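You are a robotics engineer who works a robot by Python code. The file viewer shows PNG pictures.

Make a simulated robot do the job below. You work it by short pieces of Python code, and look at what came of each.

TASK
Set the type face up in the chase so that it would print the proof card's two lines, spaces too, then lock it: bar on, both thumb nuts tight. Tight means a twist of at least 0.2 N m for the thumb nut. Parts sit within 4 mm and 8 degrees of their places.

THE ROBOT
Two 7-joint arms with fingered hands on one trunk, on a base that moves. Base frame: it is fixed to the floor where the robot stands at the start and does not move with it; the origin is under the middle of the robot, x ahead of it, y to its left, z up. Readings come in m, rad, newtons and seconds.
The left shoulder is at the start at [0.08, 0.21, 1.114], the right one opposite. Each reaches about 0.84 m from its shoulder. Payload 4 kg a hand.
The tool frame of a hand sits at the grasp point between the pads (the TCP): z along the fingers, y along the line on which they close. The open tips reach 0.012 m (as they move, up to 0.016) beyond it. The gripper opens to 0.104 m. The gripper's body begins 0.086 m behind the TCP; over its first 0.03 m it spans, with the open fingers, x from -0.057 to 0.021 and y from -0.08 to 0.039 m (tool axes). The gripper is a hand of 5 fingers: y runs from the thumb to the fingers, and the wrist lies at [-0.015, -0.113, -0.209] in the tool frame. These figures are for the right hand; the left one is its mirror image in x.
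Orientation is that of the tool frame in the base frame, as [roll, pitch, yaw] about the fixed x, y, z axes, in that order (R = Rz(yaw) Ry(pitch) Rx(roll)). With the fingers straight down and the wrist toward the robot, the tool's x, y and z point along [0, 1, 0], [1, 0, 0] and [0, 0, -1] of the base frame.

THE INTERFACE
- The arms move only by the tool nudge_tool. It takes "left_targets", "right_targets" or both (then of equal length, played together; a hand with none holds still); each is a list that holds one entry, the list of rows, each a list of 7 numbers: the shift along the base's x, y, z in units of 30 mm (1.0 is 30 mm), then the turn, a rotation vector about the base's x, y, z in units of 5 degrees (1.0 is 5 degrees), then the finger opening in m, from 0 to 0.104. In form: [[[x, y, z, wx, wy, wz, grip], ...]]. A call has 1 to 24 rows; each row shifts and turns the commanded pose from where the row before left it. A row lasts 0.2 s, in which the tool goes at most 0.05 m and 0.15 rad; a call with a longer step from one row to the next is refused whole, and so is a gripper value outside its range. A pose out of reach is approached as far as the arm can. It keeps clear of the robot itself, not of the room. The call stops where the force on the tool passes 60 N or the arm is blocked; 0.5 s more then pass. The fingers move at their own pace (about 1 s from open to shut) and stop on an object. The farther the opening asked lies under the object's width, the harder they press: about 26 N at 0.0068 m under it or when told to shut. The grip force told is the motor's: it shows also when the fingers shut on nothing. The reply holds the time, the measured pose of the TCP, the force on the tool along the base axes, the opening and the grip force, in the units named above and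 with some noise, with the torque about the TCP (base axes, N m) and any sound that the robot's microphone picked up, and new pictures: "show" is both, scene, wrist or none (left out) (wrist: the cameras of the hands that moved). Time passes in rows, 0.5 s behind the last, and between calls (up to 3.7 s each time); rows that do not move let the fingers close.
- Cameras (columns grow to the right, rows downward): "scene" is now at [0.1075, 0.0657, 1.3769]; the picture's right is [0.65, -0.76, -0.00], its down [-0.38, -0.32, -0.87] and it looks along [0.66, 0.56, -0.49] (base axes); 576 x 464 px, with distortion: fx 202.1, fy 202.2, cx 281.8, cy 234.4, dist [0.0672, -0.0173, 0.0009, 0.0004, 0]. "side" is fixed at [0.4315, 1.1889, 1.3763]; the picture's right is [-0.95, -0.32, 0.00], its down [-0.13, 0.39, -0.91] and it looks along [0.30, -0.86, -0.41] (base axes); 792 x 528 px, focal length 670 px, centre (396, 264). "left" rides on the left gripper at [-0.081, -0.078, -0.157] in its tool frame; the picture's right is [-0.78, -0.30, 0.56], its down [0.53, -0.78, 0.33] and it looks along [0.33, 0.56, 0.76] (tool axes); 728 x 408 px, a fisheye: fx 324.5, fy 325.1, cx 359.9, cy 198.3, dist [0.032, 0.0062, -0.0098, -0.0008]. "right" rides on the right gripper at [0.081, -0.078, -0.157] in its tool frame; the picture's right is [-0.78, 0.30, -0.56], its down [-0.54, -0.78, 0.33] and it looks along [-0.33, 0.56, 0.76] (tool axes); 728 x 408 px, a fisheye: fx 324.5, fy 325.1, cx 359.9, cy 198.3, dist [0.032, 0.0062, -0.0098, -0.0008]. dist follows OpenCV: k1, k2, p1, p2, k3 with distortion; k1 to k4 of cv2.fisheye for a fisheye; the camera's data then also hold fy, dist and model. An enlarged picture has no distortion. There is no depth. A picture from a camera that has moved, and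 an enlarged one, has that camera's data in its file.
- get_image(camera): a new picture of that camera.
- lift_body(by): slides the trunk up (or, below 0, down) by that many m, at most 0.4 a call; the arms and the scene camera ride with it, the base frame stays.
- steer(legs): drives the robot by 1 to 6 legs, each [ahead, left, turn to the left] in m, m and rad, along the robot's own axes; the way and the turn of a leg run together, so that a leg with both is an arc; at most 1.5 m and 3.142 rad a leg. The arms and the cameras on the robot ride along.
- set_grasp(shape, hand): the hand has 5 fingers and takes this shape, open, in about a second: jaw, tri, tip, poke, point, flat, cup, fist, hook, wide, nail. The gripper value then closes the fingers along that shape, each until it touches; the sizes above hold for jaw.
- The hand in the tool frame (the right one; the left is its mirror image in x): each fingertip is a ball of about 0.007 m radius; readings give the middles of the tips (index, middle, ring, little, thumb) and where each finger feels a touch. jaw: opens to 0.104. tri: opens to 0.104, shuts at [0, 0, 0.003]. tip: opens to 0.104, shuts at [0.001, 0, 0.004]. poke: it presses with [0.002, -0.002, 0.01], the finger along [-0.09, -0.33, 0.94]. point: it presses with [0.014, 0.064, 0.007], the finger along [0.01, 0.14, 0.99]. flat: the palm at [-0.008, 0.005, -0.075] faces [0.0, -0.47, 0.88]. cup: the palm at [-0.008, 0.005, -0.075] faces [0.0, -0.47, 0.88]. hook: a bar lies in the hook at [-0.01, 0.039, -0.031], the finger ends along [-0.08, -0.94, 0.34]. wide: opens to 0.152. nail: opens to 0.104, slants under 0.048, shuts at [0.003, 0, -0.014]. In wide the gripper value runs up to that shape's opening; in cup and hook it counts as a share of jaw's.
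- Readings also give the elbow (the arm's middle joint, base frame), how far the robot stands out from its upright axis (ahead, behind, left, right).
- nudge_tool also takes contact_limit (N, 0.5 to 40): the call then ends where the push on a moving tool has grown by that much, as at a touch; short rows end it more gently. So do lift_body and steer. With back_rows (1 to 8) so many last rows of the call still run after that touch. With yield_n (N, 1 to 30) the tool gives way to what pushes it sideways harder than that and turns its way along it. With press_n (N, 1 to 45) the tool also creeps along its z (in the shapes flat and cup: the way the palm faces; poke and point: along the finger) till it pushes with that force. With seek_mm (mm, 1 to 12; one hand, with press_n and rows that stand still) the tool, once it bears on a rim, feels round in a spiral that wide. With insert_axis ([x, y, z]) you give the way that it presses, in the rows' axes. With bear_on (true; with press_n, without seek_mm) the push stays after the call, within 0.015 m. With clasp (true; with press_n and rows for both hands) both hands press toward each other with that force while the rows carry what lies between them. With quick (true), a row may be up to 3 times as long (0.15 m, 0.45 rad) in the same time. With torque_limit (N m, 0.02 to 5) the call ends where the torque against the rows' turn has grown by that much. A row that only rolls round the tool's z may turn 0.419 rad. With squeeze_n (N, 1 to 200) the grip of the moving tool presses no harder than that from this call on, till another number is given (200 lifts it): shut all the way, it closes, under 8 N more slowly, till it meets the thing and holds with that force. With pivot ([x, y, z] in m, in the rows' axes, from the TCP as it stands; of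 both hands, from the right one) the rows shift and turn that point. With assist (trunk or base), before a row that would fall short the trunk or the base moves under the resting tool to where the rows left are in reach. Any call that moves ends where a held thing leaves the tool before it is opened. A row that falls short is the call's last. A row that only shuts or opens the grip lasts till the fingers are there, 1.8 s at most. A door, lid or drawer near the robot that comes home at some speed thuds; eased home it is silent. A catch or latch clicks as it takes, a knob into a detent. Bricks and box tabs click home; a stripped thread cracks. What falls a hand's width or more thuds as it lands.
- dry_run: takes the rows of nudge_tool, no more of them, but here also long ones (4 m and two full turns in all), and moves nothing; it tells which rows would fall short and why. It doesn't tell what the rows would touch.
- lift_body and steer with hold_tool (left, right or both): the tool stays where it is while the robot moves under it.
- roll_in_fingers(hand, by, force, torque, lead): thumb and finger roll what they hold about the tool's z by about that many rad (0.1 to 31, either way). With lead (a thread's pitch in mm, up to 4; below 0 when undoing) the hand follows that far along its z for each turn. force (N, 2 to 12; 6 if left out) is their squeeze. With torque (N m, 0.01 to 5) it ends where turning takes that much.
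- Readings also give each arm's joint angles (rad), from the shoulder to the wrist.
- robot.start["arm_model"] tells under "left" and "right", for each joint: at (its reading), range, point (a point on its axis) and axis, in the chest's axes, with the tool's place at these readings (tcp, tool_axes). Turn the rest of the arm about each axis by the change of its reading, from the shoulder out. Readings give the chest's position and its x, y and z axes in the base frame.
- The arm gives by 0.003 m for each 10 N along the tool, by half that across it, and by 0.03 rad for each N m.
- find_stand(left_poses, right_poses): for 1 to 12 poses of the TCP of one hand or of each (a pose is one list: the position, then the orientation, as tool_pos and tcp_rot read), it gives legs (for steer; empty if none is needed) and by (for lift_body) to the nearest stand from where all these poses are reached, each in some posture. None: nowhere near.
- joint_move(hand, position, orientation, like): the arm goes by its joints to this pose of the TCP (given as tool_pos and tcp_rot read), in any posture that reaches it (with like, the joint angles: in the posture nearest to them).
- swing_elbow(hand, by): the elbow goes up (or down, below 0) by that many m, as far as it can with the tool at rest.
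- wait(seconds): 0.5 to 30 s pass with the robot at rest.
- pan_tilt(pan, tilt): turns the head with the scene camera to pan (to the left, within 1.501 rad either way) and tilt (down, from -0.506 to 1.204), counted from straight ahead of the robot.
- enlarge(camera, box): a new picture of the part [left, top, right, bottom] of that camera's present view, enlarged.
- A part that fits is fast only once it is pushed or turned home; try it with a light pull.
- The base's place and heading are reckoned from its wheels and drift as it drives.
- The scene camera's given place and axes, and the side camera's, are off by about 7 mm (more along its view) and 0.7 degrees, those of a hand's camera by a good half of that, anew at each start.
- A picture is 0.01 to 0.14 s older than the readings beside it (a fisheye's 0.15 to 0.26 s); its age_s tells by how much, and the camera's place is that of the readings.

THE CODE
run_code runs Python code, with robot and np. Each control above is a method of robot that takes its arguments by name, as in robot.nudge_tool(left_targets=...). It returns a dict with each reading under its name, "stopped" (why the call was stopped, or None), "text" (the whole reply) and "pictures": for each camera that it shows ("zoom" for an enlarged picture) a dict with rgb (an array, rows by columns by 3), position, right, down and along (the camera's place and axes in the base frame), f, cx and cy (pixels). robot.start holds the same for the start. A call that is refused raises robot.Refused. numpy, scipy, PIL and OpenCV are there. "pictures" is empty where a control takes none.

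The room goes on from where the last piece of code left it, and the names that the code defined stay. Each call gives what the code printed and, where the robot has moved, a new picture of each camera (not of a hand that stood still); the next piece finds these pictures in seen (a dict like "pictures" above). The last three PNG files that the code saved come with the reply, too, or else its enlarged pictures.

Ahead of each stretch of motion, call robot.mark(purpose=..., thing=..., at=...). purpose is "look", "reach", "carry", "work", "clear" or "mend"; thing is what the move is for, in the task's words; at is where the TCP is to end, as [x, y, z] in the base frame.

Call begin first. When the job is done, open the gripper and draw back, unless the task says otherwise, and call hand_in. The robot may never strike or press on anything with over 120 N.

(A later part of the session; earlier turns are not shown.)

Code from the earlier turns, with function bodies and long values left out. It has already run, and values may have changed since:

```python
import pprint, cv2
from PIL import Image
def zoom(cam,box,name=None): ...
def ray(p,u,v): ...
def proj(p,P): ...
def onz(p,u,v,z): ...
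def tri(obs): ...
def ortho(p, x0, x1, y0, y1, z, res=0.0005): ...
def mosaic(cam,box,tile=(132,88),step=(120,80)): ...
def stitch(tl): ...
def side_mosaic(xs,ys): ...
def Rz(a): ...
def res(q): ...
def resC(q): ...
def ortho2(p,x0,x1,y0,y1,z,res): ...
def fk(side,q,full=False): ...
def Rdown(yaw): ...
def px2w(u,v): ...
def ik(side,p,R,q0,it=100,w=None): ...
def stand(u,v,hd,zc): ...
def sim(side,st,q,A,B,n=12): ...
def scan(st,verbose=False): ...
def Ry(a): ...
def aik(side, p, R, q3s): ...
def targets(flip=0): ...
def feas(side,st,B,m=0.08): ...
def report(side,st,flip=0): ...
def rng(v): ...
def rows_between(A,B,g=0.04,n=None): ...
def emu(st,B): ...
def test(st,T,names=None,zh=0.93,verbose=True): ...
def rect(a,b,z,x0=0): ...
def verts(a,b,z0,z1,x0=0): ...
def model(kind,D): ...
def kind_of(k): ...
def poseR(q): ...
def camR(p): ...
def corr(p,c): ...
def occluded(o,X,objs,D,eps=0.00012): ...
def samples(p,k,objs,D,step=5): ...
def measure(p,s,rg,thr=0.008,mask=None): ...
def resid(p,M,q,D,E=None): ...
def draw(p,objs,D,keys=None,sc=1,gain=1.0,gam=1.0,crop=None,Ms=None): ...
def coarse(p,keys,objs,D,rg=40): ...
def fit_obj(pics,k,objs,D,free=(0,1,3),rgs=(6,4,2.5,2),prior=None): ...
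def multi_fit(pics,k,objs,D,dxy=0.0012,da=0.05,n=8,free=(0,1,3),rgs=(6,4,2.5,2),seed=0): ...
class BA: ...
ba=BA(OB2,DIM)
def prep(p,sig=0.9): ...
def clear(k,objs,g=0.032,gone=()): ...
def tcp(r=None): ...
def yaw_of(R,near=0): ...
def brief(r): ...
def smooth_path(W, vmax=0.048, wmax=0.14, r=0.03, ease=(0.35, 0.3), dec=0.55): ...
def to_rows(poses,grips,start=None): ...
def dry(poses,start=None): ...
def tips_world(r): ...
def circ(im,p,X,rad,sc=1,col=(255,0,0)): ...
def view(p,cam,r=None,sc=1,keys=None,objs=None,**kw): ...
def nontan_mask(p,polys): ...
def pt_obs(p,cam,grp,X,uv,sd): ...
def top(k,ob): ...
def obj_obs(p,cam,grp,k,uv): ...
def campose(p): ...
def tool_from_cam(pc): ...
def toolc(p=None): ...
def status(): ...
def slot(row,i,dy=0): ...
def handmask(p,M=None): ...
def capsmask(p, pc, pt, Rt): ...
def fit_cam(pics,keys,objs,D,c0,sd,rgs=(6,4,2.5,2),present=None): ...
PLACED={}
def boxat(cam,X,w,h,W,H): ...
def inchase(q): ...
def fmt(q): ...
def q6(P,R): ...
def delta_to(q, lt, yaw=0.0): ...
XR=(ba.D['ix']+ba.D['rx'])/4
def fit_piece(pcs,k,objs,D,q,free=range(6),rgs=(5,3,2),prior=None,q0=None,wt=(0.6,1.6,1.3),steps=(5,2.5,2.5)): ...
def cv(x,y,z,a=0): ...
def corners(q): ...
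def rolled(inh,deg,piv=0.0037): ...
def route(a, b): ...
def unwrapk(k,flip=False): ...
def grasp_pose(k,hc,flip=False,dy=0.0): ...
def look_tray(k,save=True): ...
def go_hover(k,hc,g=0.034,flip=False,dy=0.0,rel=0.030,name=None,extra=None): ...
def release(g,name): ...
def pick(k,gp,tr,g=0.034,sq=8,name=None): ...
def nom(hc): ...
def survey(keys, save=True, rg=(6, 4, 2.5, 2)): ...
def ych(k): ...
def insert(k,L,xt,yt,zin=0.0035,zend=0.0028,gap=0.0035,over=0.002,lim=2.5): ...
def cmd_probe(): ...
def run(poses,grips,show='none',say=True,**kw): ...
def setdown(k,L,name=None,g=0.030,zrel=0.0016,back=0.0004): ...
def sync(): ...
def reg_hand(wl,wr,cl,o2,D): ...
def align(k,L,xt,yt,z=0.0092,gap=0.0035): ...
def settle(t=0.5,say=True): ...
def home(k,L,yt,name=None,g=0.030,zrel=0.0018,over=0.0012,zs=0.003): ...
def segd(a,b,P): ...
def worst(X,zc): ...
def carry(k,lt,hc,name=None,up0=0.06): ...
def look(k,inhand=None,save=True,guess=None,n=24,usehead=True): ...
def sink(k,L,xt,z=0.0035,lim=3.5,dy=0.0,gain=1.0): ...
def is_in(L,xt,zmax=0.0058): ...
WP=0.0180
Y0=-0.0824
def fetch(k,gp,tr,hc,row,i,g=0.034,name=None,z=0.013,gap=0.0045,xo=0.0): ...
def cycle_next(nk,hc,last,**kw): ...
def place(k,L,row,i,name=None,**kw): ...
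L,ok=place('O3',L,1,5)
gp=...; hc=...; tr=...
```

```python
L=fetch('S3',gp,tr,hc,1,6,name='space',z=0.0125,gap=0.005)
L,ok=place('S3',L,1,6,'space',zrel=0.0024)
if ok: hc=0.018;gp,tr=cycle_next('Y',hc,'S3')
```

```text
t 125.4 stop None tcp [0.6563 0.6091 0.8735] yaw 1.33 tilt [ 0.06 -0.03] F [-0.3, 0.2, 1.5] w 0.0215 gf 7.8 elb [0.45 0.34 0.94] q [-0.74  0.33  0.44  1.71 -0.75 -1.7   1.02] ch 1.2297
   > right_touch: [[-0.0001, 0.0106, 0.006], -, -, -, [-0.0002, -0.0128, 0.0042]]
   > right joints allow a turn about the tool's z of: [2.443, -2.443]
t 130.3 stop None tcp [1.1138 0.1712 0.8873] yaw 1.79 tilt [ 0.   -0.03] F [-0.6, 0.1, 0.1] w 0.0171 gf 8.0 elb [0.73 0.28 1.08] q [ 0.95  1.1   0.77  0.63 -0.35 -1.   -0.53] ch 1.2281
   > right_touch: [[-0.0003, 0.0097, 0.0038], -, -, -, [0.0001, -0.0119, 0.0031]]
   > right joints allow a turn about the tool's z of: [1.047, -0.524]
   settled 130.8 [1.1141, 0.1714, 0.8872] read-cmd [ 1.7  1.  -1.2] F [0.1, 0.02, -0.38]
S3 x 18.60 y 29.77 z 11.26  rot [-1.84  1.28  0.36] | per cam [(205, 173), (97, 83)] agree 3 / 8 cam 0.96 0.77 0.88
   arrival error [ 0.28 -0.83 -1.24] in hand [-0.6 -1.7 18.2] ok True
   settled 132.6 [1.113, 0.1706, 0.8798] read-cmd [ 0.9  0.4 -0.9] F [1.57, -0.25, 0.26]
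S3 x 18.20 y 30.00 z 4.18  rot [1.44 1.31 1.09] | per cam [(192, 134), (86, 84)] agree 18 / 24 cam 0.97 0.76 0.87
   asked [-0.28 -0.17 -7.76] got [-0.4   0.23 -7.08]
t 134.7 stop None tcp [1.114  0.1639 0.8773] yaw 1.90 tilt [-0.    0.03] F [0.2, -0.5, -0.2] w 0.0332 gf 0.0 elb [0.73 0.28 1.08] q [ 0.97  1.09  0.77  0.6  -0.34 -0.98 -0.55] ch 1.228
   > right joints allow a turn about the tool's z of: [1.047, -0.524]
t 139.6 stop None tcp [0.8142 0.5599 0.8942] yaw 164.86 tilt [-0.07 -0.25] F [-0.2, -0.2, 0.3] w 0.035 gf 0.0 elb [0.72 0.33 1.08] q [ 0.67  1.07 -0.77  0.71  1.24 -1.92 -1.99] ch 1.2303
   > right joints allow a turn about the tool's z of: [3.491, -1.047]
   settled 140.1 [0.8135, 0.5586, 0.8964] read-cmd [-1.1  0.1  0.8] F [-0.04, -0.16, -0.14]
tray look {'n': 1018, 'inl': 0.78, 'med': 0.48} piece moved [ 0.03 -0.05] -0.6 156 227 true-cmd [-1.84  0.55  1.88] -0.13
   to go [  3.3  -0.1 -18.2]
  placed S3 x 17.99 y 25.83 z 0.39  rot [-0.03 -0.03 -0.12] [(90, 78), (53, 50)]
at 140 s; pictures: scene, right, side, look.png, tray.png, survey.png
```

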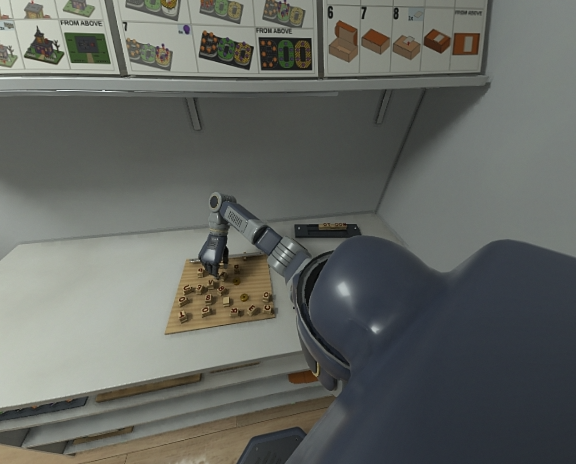

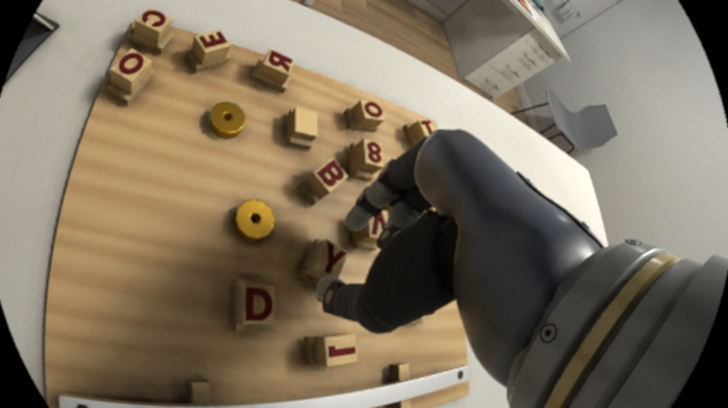

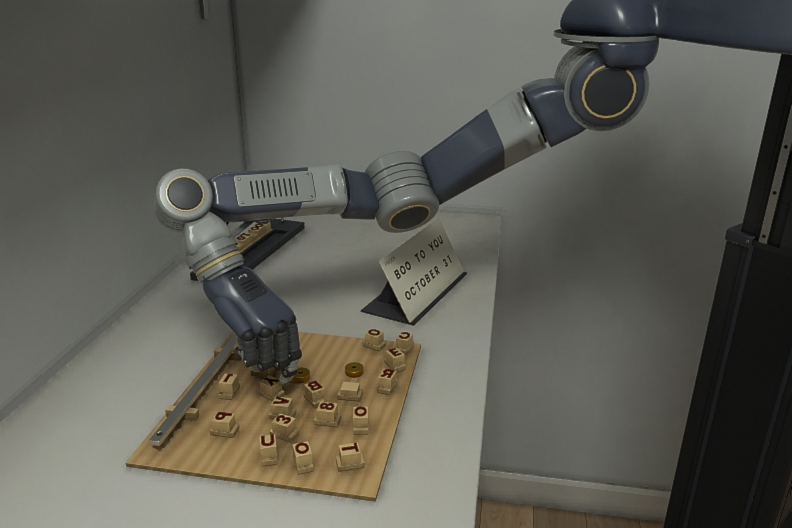

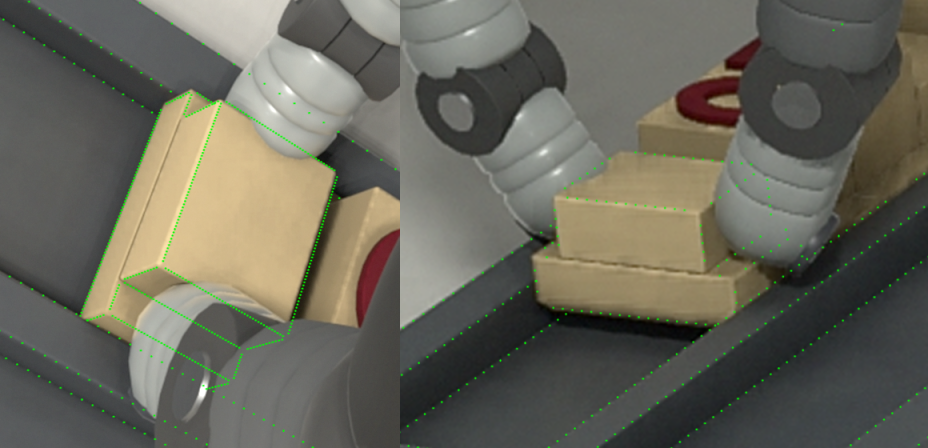

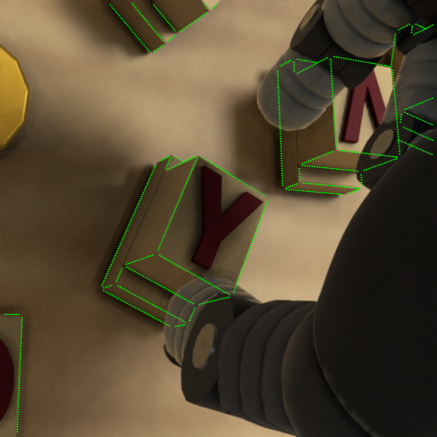

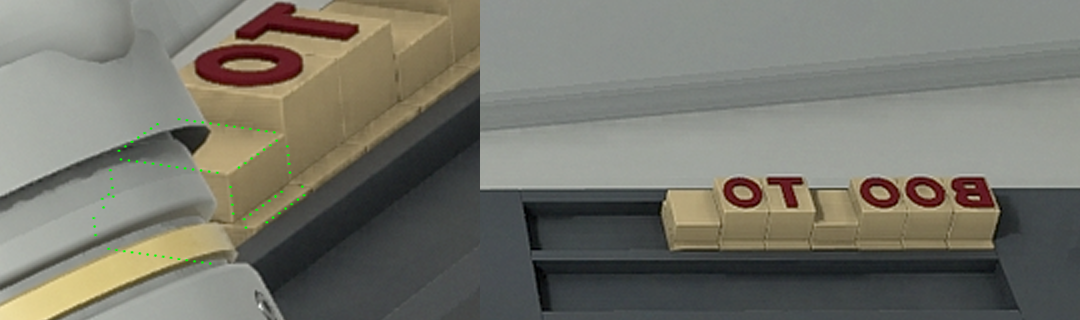

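```python
L=fetch('Y',gp,tr,hc,1,7,gap=0.005)
L,ok=place('Y',L,1,7)
if ok: hc=0.018;gp,tr=cycle_next('O4',hc,'Y')
```

```text
t 142.6 stop None tcp [0.8185 0.5596 0.8783] yaw 164.86 tilt [-0.07 -0.25] F [-0.4, -0.2, 0.3] w 0.0176 gf 8.6 elb [0.72 0.33 1.08] q [ 0.65  1.07 -0.78  0.64  1.23 -1.89 -2.04] ch 1.2303
   > right_touch: [[0.0007, 0.0101, 0.0033], -, -, -, [-0.0001, -0.0107, 0.0029]]
   > right joints allow a turn about the tool's z of: [3.665, -1.047]
t 147.6 stop None tcp [1.1121 0.1874 0.8935] yaw 1.90 tilt [0.17 0.04] F [0.7, -0.8, 0.2] w 0.0174 gf 8.3 elb [0.7  0.17 1.06] q [ 1.31  1.04 -0.51  0.68  0.49 -1.   -0.09] ch 1.23
   > right_touch: [[0.0014, 0.0103, 0.0046], -, -, -, [0.0004, -0.0111, 0.003]]
   > right joints allow a turn about the tool's z of: [1.222, -0.524]
   settled 148.1 [1.112, 0.1876, 0.8934] read-cmd [ 0.1 -0.8  1.1] F [0.16, -0.16, -0.25]
Y x 18.11 y 48.24 z 12.52  rot [-0.63 -0.2  -0.2 ] | per cam [(257, 214), (130, 109)] agree 3 / 8 cam 0.98 0.82 0.87
   arrival error [-0.21 -0.36 -0.48] in hand [ 1.1 -0.7 21.8] ok True
   settled 149.7 [1.1128, 0.1884, 0.8828] read-cmd [ 0.7  0.7 -0.5] F [-0.19, -0.06, 0.06]
Y x 18.70 y 48.92 z 3.71  rot [-0.66 -0.44 -0.19] | per cam [(241, 207), (109, 91)] agree 10 / 24 cam 0.97 0.81 0.87
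   asked [ 0.21 -0.64 -9.02] got [ 0.59  0.67 -8.81]
t 151.8 stop None tcp [1.1127 0.1821 0.8809] yaw 1.90 tilt [0.17 0.04] F [0.5, 0.2, 0.7] w 0.0295 gf 0.1 elb [0.7  0.17 1.06] q [ 1.31  1.03 -0.5   0.64  0.5  -0.97 -0.11] ch 1.23
   > right joints allow a turn about the tool's z of: [1.047, -0.524]
t 156.8 stop None tcp [0.7147 0.6645 0.8959] yaw -51.55 tilt [-0.03 -0.02] F [0.1, -0.8, 0.4] w 0.0337 gf 0.1 elb [0.46 0.5  1.05] q [-0.6   0.97  0.76  0.93 -1.25 -1.86  1.73] ch 1.2289
   > right joints allow a turn about the tool's z of: [1.047, -5.061]
   settled 157.4 [0.7149, 0.6645, 0.8959] read-cmd [0.  1.2 0.3] F [0.08, 0.13, 0.02]
tray look {'n': 1000, 'inl': 0.69, 'med': 0.48} piece moved [ 0.24 -0.34] -0.3 121 221 true-cmd [1.95 1.77 2.47] -0.24
   to go [ -0.5  -1.3 -18.8]
  placed Y x 18.55 y 43.62 z 0.46  rot [-0.92 -0.81  0.36] [(153, 119), (52, 51)]
at 157 s; pictures: scene, right, side, look.png, tray.png, survey.png
```

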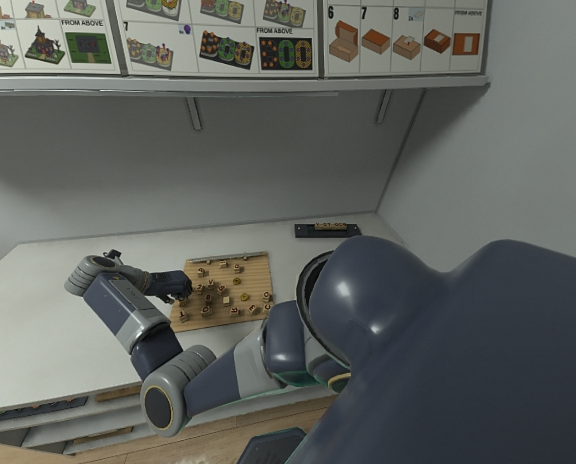

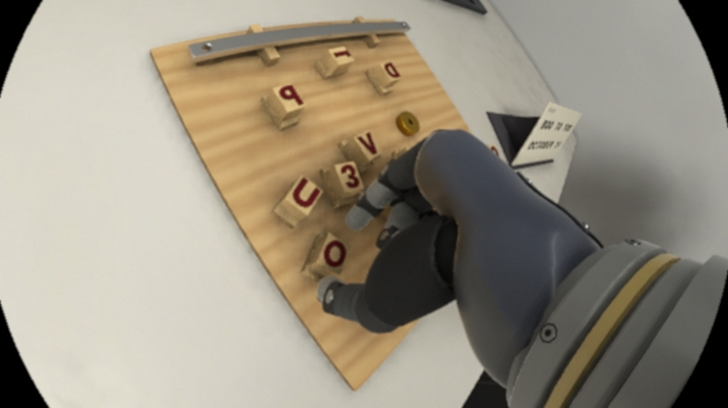

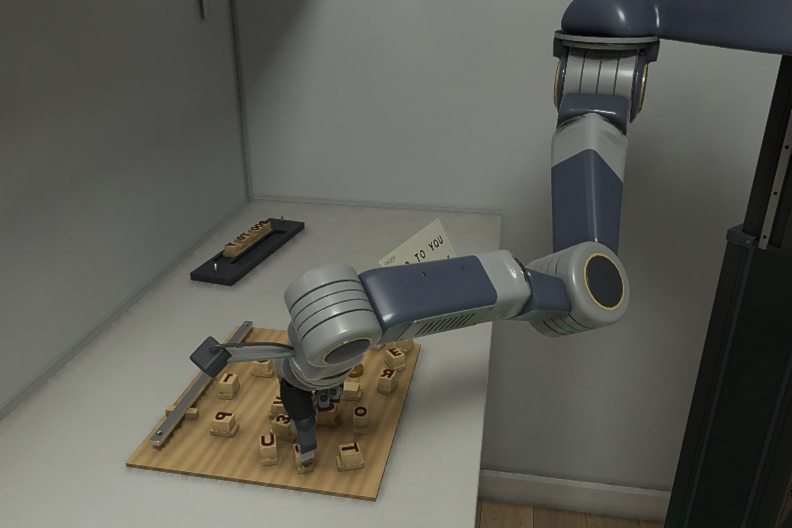

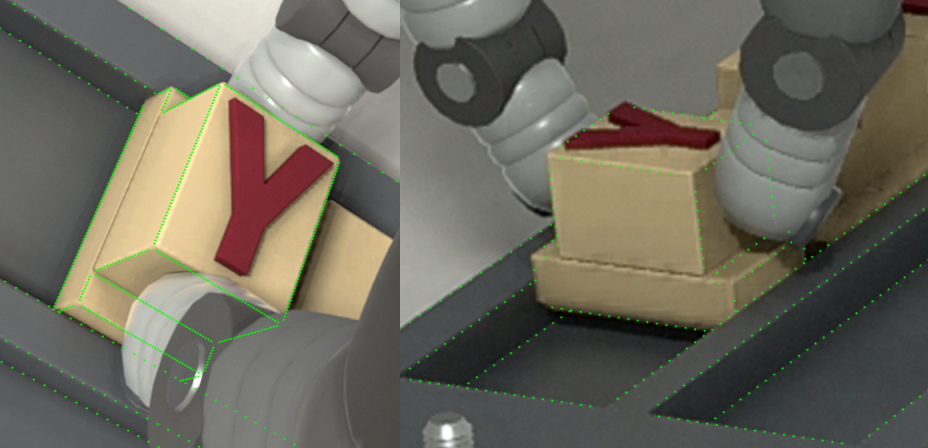

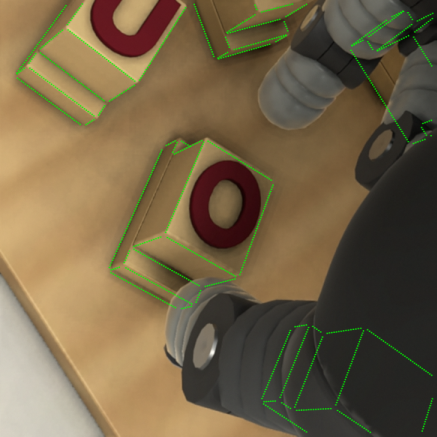

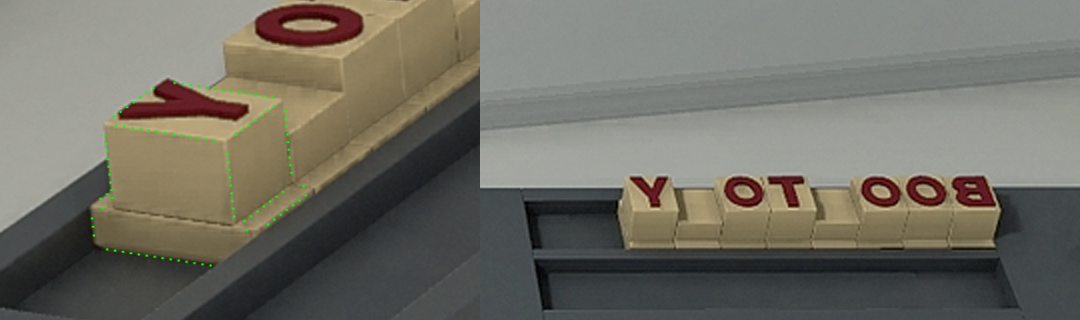

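```python
L=fetch('O4',gp,tr,hc,1,8,gap=0.0055)
L,ok=place('O4',L,1,8)
if ok: hc=0.0185;gp,tr=cycle_next('U',hc,'O4',g=0.031,dy=-0.0008)
```

```text
t 159.8 stop None tcp [0.7155 0.6627 0.8783] yaw -51.55 tilt [-0.12 -0.09] F [-0.4, -0.2, -0.2] w 0.0151 gf 8.2 elb [0.46 0.5  1.04] q [-0.6   0.94  0.77  0.91 -1.24 -1.83  1.76] ch 1.2289
   > right_touch: [[-0.0003, 0.0102, 0.0038], -, -, -, [0.0004, -0.0119, 0.003]]
   > right joints allow a turn about the tool's z of: [1.047, -4.887]
t 164.8 stop None tcp [1.1117 0.2088 0.894 ] yaw 1.96 tilt [-0.23 -0.04] F [-0.3, 0.4, 0.3] w 0.0157 gf 8.2 elb [0.73 0.32 1.09] q [ 0.81  1.11  0.93  0.72 -0.5  -1.01 -0.53] ch 1.2298
   > right_touch: [[0.0002, 0.0097, 0.0039], -, -, -, [0.0013, -0.0123, 0.0029]]
   > right joints allow a turn about the tool's z of: [1.222, -0.698]
   settled 165.3 [1.1117, 0.2084, 0.8938] read-cmd [0.4 1.5 1.5] F [0.17, -0.35, 0.04]
O4 x 16.74 y 69.32 z 13.86  rot [-1.53 -0.96 -0.77] | per cam [(252, 198), (123, 102)] agree 5 / 24 cam 0.97 0.86 0.86
   arrival error [-1.58  2.22  0.86] in hand [ 1.4 -1.8 21.7] ok True
   settled 167.2 [1.1134, 0.2059, 0.8816] read-cmd [ 0.5  1.  -0.4] F [-0.63, -0.26, -0.05]
O4 x 18.71 y 66.38 z 2.66  rot [-0.85  1.19  0.17] | per cam [(233, 192), (98, 88)] agree 4 / 8 cam 0.96 0.81 0.84
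   asked [  1.58  -2.   -10.36] got [  1.98  -2.94 -11.21]
t 169.5 stop None tcp [1.1126 0.1998 0.8817] yaw 1.96 tilt [-0.34 -0.05] F [0.7, -0.1, -1.1] w 0.0321 gf 0.0 elb [0.73 0.31 1.08] q [ 0.84  1.1   0.93  0.67 -0.49 -0.97 -0.54] ch 1.2298
   > right joints allow a turn about the tool's z of: [1.047, -0.524]
t 174.3 stop None tcp [0.7583 0.6655 0.8963] yaw -57.46 tilt [ 0.12 -0.13] F [-0.1, 0.0, 0.1] w 0.0325 gf 0.0 elb [0.49 0.52 1.08] q [-0.48  1.08  0.84  0.74 -1.34 -1.81  1.82] ch 1.2294
   > right joints allow a turn about the tool's z of: [0.524, -4.189]
   settled 174.8 [0.7584, 0.6659, 0.8958] read-cmd [1.1 0.6 0.2] F [0.08, -0.33, -0.32]
tray look {'n': 711, 'inl': 0.68, 'med': 0.58} piece moved [-0.04  0.06] -0.2 134 227 true-cmd [2.3  1.3  1.73] 0.17
   to go [ -0.8  -0.8 -17.5]
  placed O4 x 18.71 y 61.53 z 0.61  rot [-1.71 -0.95  0.69] [(150, 136), (48, 44)]
at 175 s; pictures: scene, right, side, look.png, tray.png, survey.png
```

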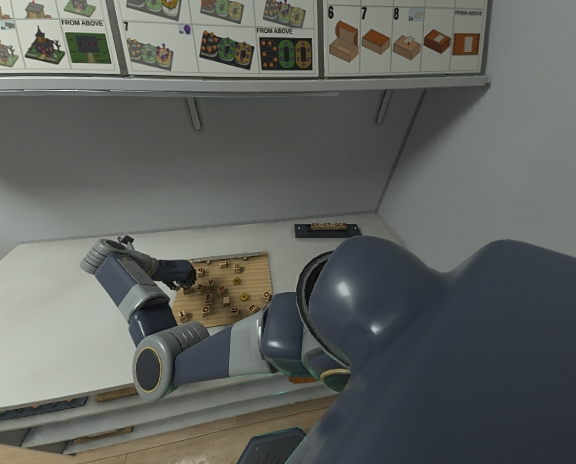

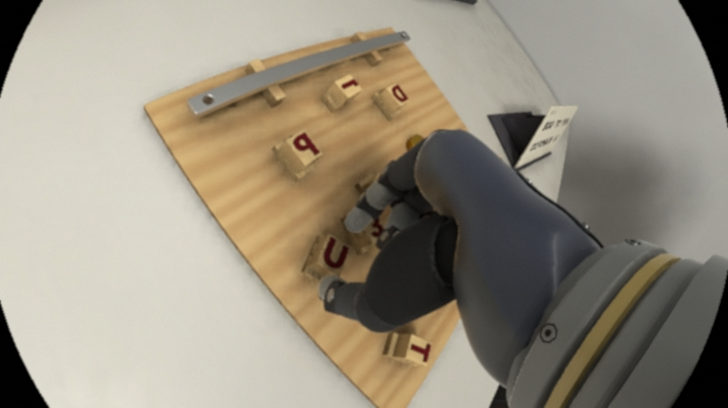

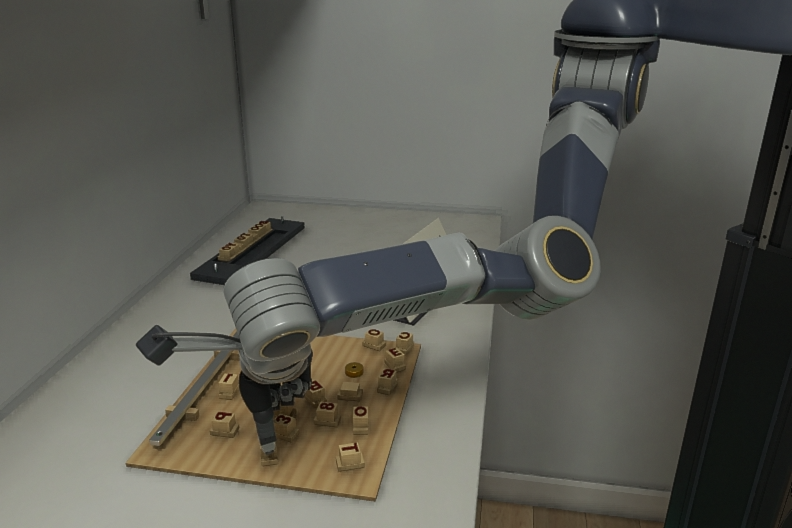

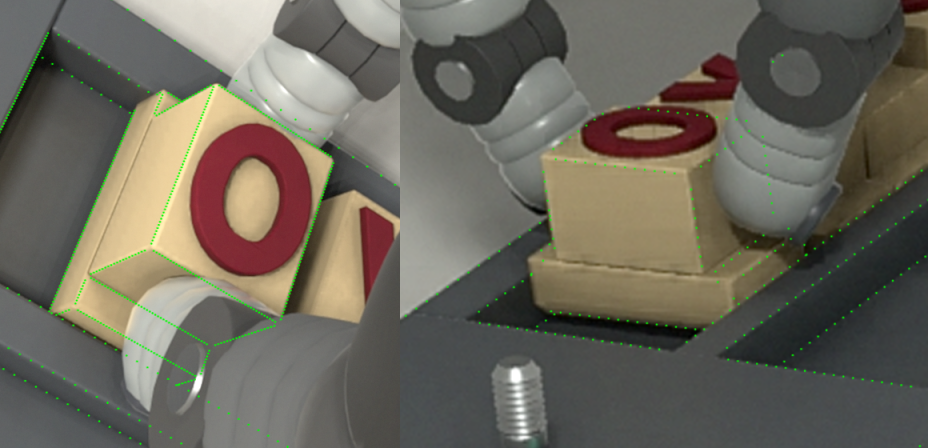

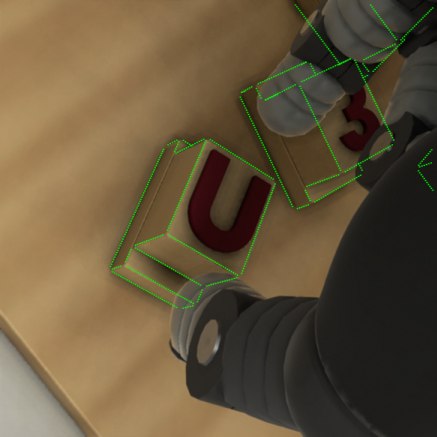

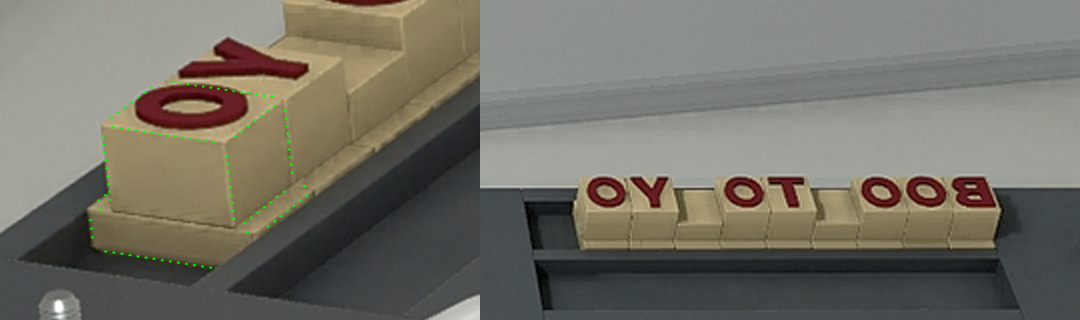

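```python
L=fetch('U',gp,tr,hc,1,9,g=0.031,gap=0.004,z=0.0135)
```

```text
t 177.0 stop None tcp [0.7571 0.6648 0.8798] yaw -57.97 tilt [-0.02 -0.15] F [0.0, 0.4, -0.1] w 0.0196 gf 7.6 elb [0.5  0.52 1.07] q [-0.47  1.06  0.85  0.7  -1.33 -1.79  1.86] ch 1.2294
   > right_touch: [[0.0012, 0.0108, 0.0043], -, -, -, [0.0, -0.0113, 0.0035]]
   > right joints allow a turn about the tool's z of: [0.524, -4.189]
t 181.6 stop None tcp [1.1111 0.2252 0.8947] yaw 1.96 tilt [-0.07  0.32] F [-0.5, 0.0, 0.7] w 0.0185 gf 7.7 elb [0.73 0.33 1.09] q [ 0.77  1.12  0.96  0.73 -0.53 -1.01 -0.5 ] ch 1.2307
   > right_touch: [[0.0003, 0.0112, 0.004], -, -, -, [0.0002, -0.011, 0.0033]]
   > right joints allow a turn about the tool's z of: [1.222, -0.698]
   settled 182.1 [1.1112, 0.2252, 0.8947] read-cmd [0.4 1.9 1.4] F [0.16, 0.01, 0.18]
U x 17.71 y 84.83 z 14.60  rot [-1.5   0.78  1.05] | per cam [(234, 186), (130, 107)] agree 4 / 24 cam 0.97 0.9 0.87
   arrival error [-0.61  1.23  1.1 ] in hand [ 0.4 -1.2 22.7] ok True
at 182 s; pictures: scene, right, side, look.png
```

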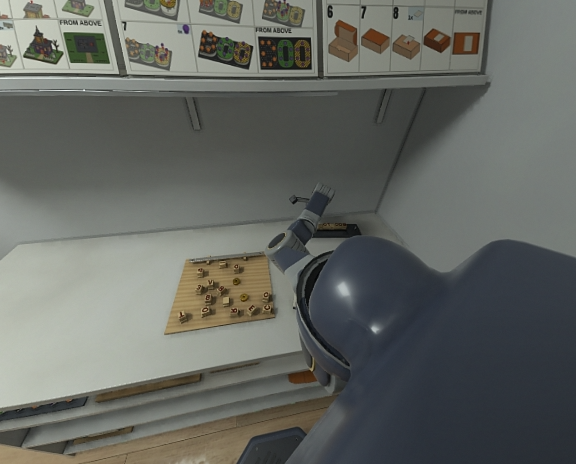

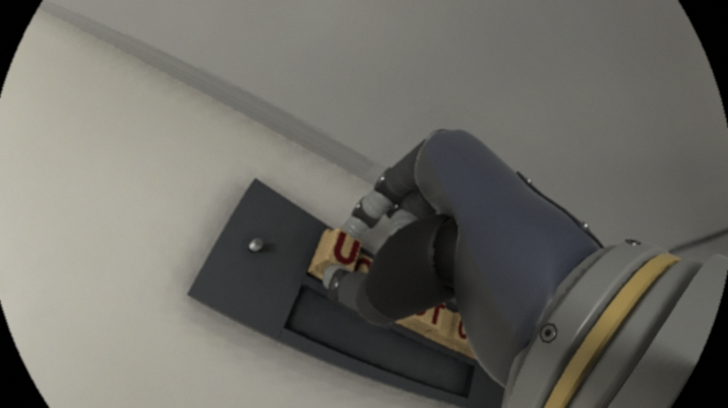

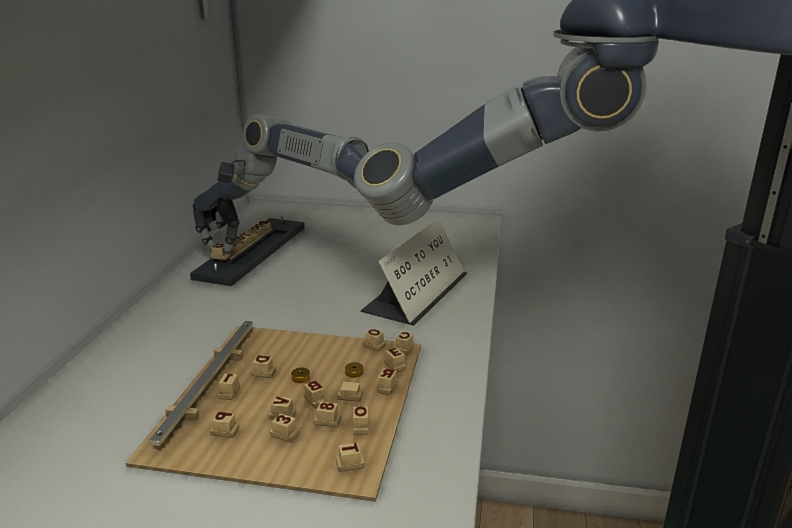

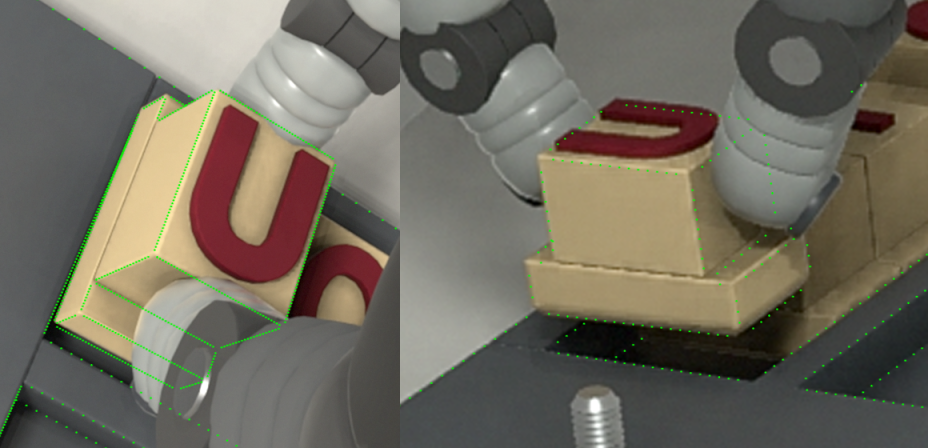

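```python
l,_=inchase(L['q']);L=sink('U',L,XR,z=0.0102,dy=0.0807-l[1]);l,_=inchase(L['q'])
if L['ok'] and abs(l[0]-XR)<0.0012 and l[1]<0.0825:
    L=sink('U',L,XR,z=0.003,dy=min(0,0.0806-l[1]))
    print(is_in(L,XR))
```

```text
settled 183.7 [1.1122, 0.2201, 0.8906] read-cmd [0.7 0.9 1.7] F [-0.45, 0.14, 0.29]
U x 20.21 y 79.90 z 8.80  rot [-1.36 -1.05 -0.62] | per cam [(238, 196), (120, 99)] agree 11 / 24 cam 0.93 0.85 0.87
   asked [ 0.61 -4.13 -4.4 ] got [ 2.5  -4.93 -5.8 ]
at 184 s; pictures: scene, right, side, look.png
```

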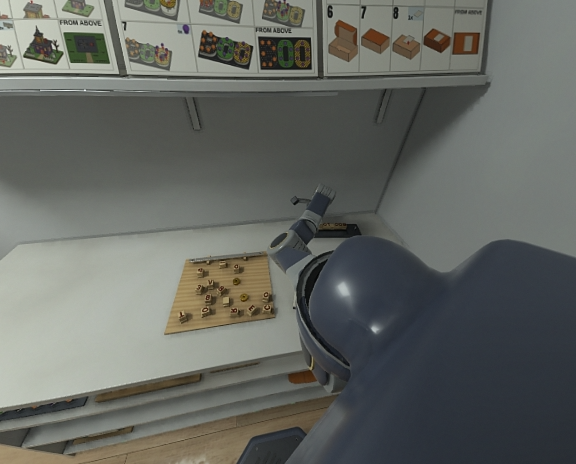

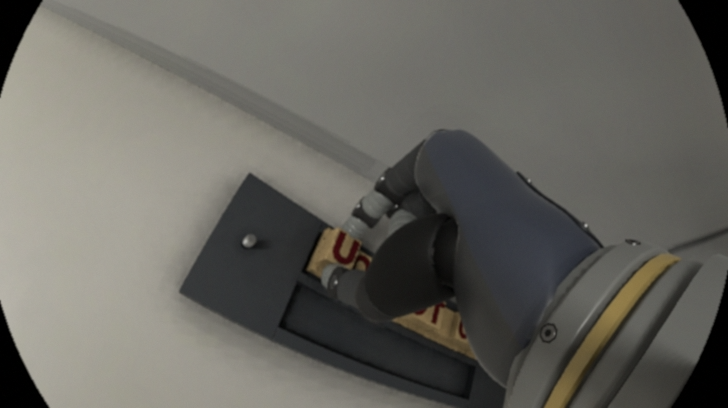

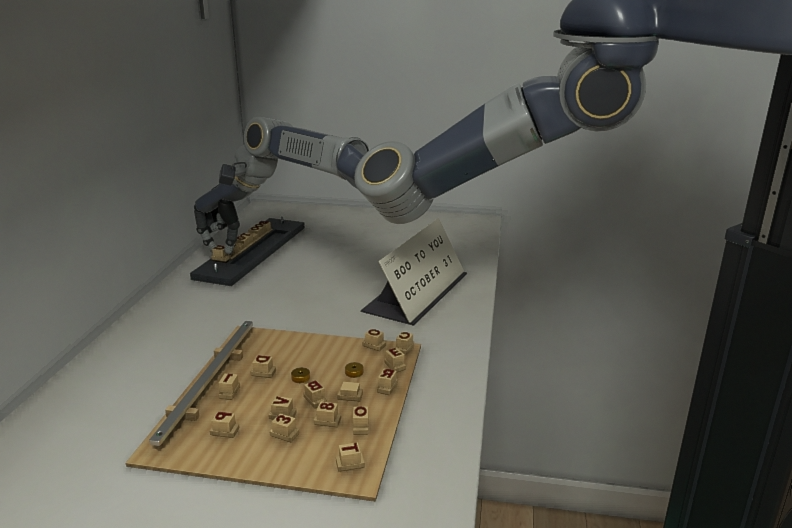

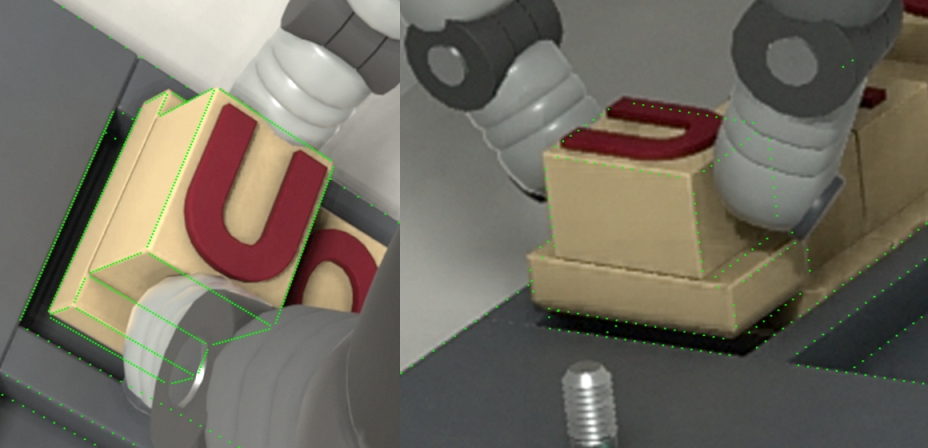

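```python
def cands(k,L,n=40,top=5):
    pcs=L['pcs'];q=L['q'];o3={j:v for j,v in dict(PLACED,chase=ba.objs['chase']).items() if j=='chase' or np.linalg.norm(v[:2]-q[:2])<0.07};rs=np.random.RandomState(5);out=[];pri=[0.003]*3+[0.1,0.12,0.06]
    ry=q[:3]-pcs[0]['position'];ry/=np.linalg.norm(ry)
    for t in range(n):
        qq=q.copy();top_=qq[:3]+poseR(qq)@[0,0,0.017];qq[3:]+=rs.randn(3)*[0.02,0.035,0.025];qq[:3]=top_-poseR(qq)@[0,0,0.017]+np.r_[rs.randn(2)*0.0004,0]+ry*rs.randn()*0.0015
        a=fit_piece(pcs,k,o3,ba.D,qq,rgs=(4,3,2,2),prior=pri,q0=q);out.append(a)
    out.sort(key=lambda a:-a[1]['score']);seen_=[]
    for a in out:
        if all(np.linalg.norm(a[0][:3]-b[0][:3])>0.0003 for b in seen_): seen_.append(a)
    for a in seen_[:top]: print(fmt(a[0]),round(a[1]['score'],1),a[1]['per'])
    return seen_
cs_=cands('U',L)
def big(k,L,q):
    o2=dict(PLACED,chase=ba.objs['chase']);o2[k]=q;p=L['pcs'][1];u,v=proj(p,q[:3]+[0,0,0.01])[0]
    b=draw(p,o2,ba.D,keys=[k,'chase'],gain=1.3,gam=0.75,sc=5,crop=[u-80,v-70,u+80,v+75])
    a=draw(L['pcs'][0],o2,ba.D,keys=[k,'chase'],gain=1.15,gam=0.9,sc=1.5,crop=[80,190,520,673.4])
    return np.hstack([cv2.resize(a,(660,725)),cv2.resize(b,(800,725))])
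Image.fromarray(big('U',L,cs_[0][0])).save('a.png')
```

```text
x 20.20 y 79.91 z 8.82  rot [-1.36 -1.08 -0.59] 250.0 [(239, 200), (131, 101)]
x 20.35 y 79.25 z 8.99  rot [-3.02 -0.03 -0.81] 229.7 [(237, 143), (133, 111)]
x 20.03 y 80.09 z 9.04  rot [ 0.05  0.39 -0.66] 228.2 [(226, 138), (118, 111)]
x 20.69 y 79.16 z 8.52  rot [-1.55 -0.91 -0.61] 222.5 [(224, 164), (127, 101)]
x 20.71 y 79.85 z 8.49  rot [-0.04 -1.51 -0.31] 200.6 [(253, 174), (127, 89)]
at 184 s; pictures: a.png
```

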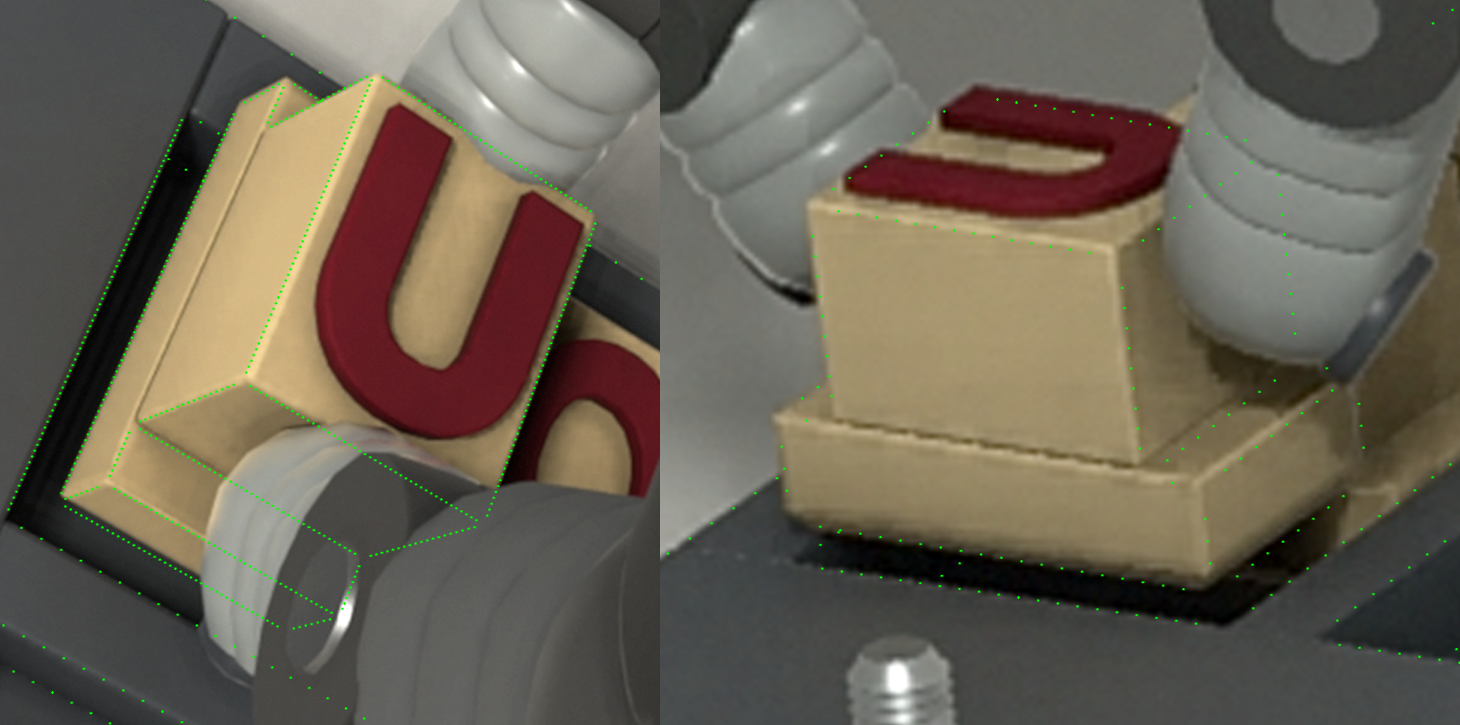

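```python
L=sink('U',L,XR+0.0001,z=0.003,dy=0.0006);print(is_in(L,XR))
```

```text
settled 185.1 [1.1114, 0.2209, 0.8844] read-cmd [1.7 1.1 1.3] F [0.45, -0.13, 0.18]
U x 18.29 y 80.33 z 3.12  rot [-1.86 -1.34 -0.39] | per cam [(225, 170), (82, 70)] agree 5 / 24 cam 0.96 0.85 0.95
   asked [-1.79  0.6  -5.8 ] got [-1.91  0.43 -5.68]
True
at 185 s; pictures: scene, right, side, look.png
```

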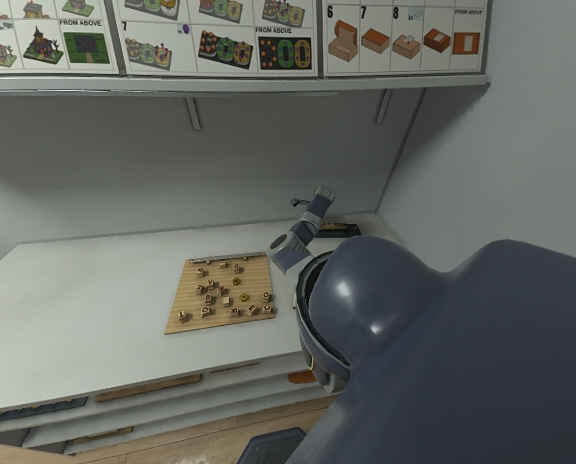

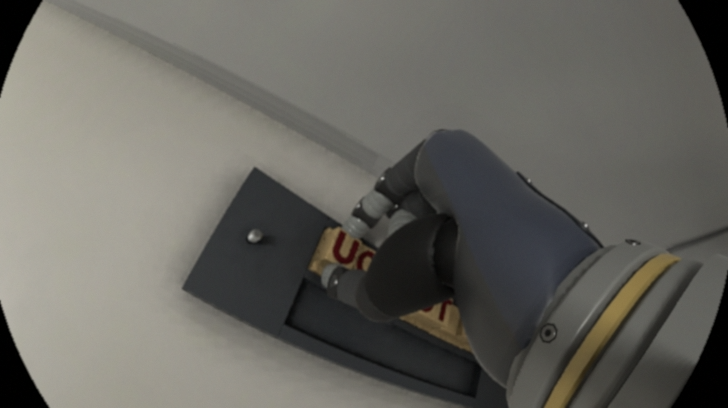

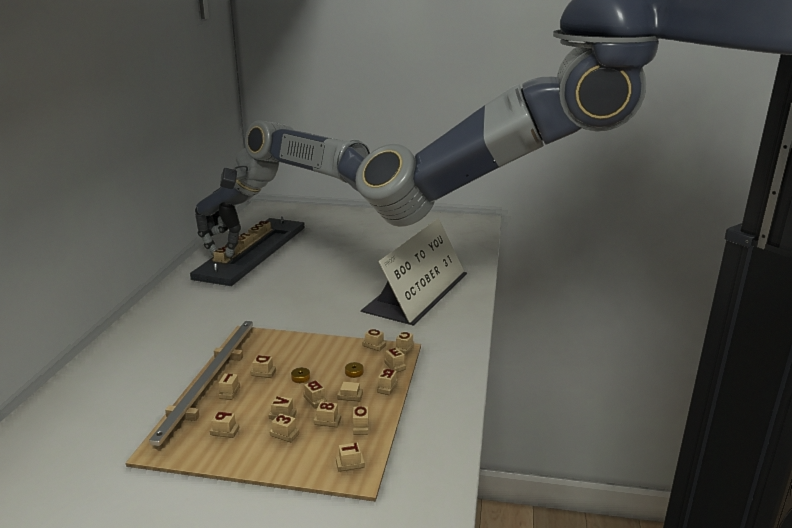

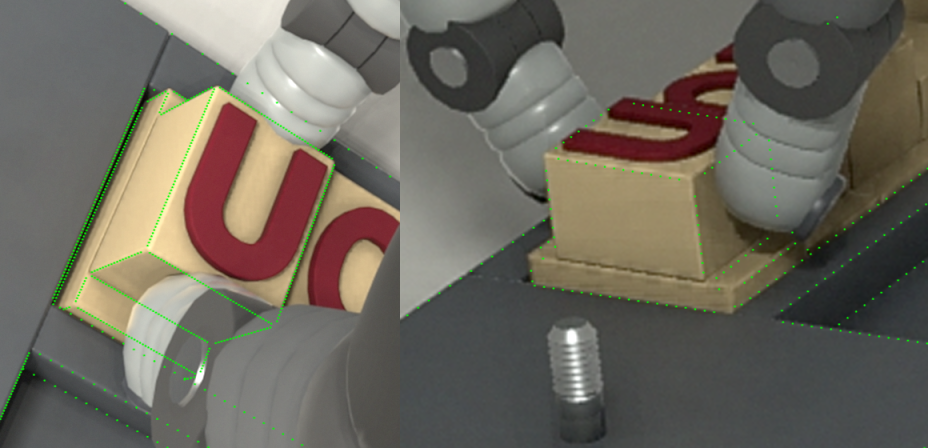

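```python
l,_=inchase(L['q']);home('U',L,l[1],over=0.0)
hc=0.0212;gp,tr=cycle_next('O6',hc,'U',g=0.032)
```

```text
t 186.8 stop None tcp [1.1111 0.2215 0.8837] yaw 1.96 tilt [-0.07  0.32] F [-0.6, -0.3, -0.6] w 0.0285 gf 0.0 elb [0.73 0.33 1.08] q [ 0.78  1.1   0.96  0.71 -0.52 -0.98 -0.51] ch 1.2307
   > right joints allow a turn about the tool's z of: [1.047, -0.698]
t 190.7 stop None tcp [0.734  0.3989 0.8948] yaw -9.50 tilt [-0.15  0.12] F [-0.3, 0.0, -0.8] w 0.0305 gf 0.0 elb [0.48 0.19 0.94] q [-1.05 -0.22  1.16  2.19 -0.36 -1.75  0.94] ch 1.2286
   > right joints allow a turn about the tool's z of: [3.316, -3.491]
   settled 191.2 [0.7341, 0.3988, 0.8947] read-cmd [ 0.3  2.1 -0.9] F [0.02, -0.25, -0.01]
tray look {'n': 817, 'inl': 0.79, 'med': 0.45} piece moved [-0.05 -0.04] -0.1 140 193 true-cmd [0.35 3.53 0.68] 0.21
   to go [  1.2  -3.  -13.8]
  placed U x 18.49 y 79.35 z 0.21  rot [-1.14 -0.45  0.67] [(119, 111), (46, 45)]
at 191 s; pictures: scene, right, side, tray.png, survey.png
```

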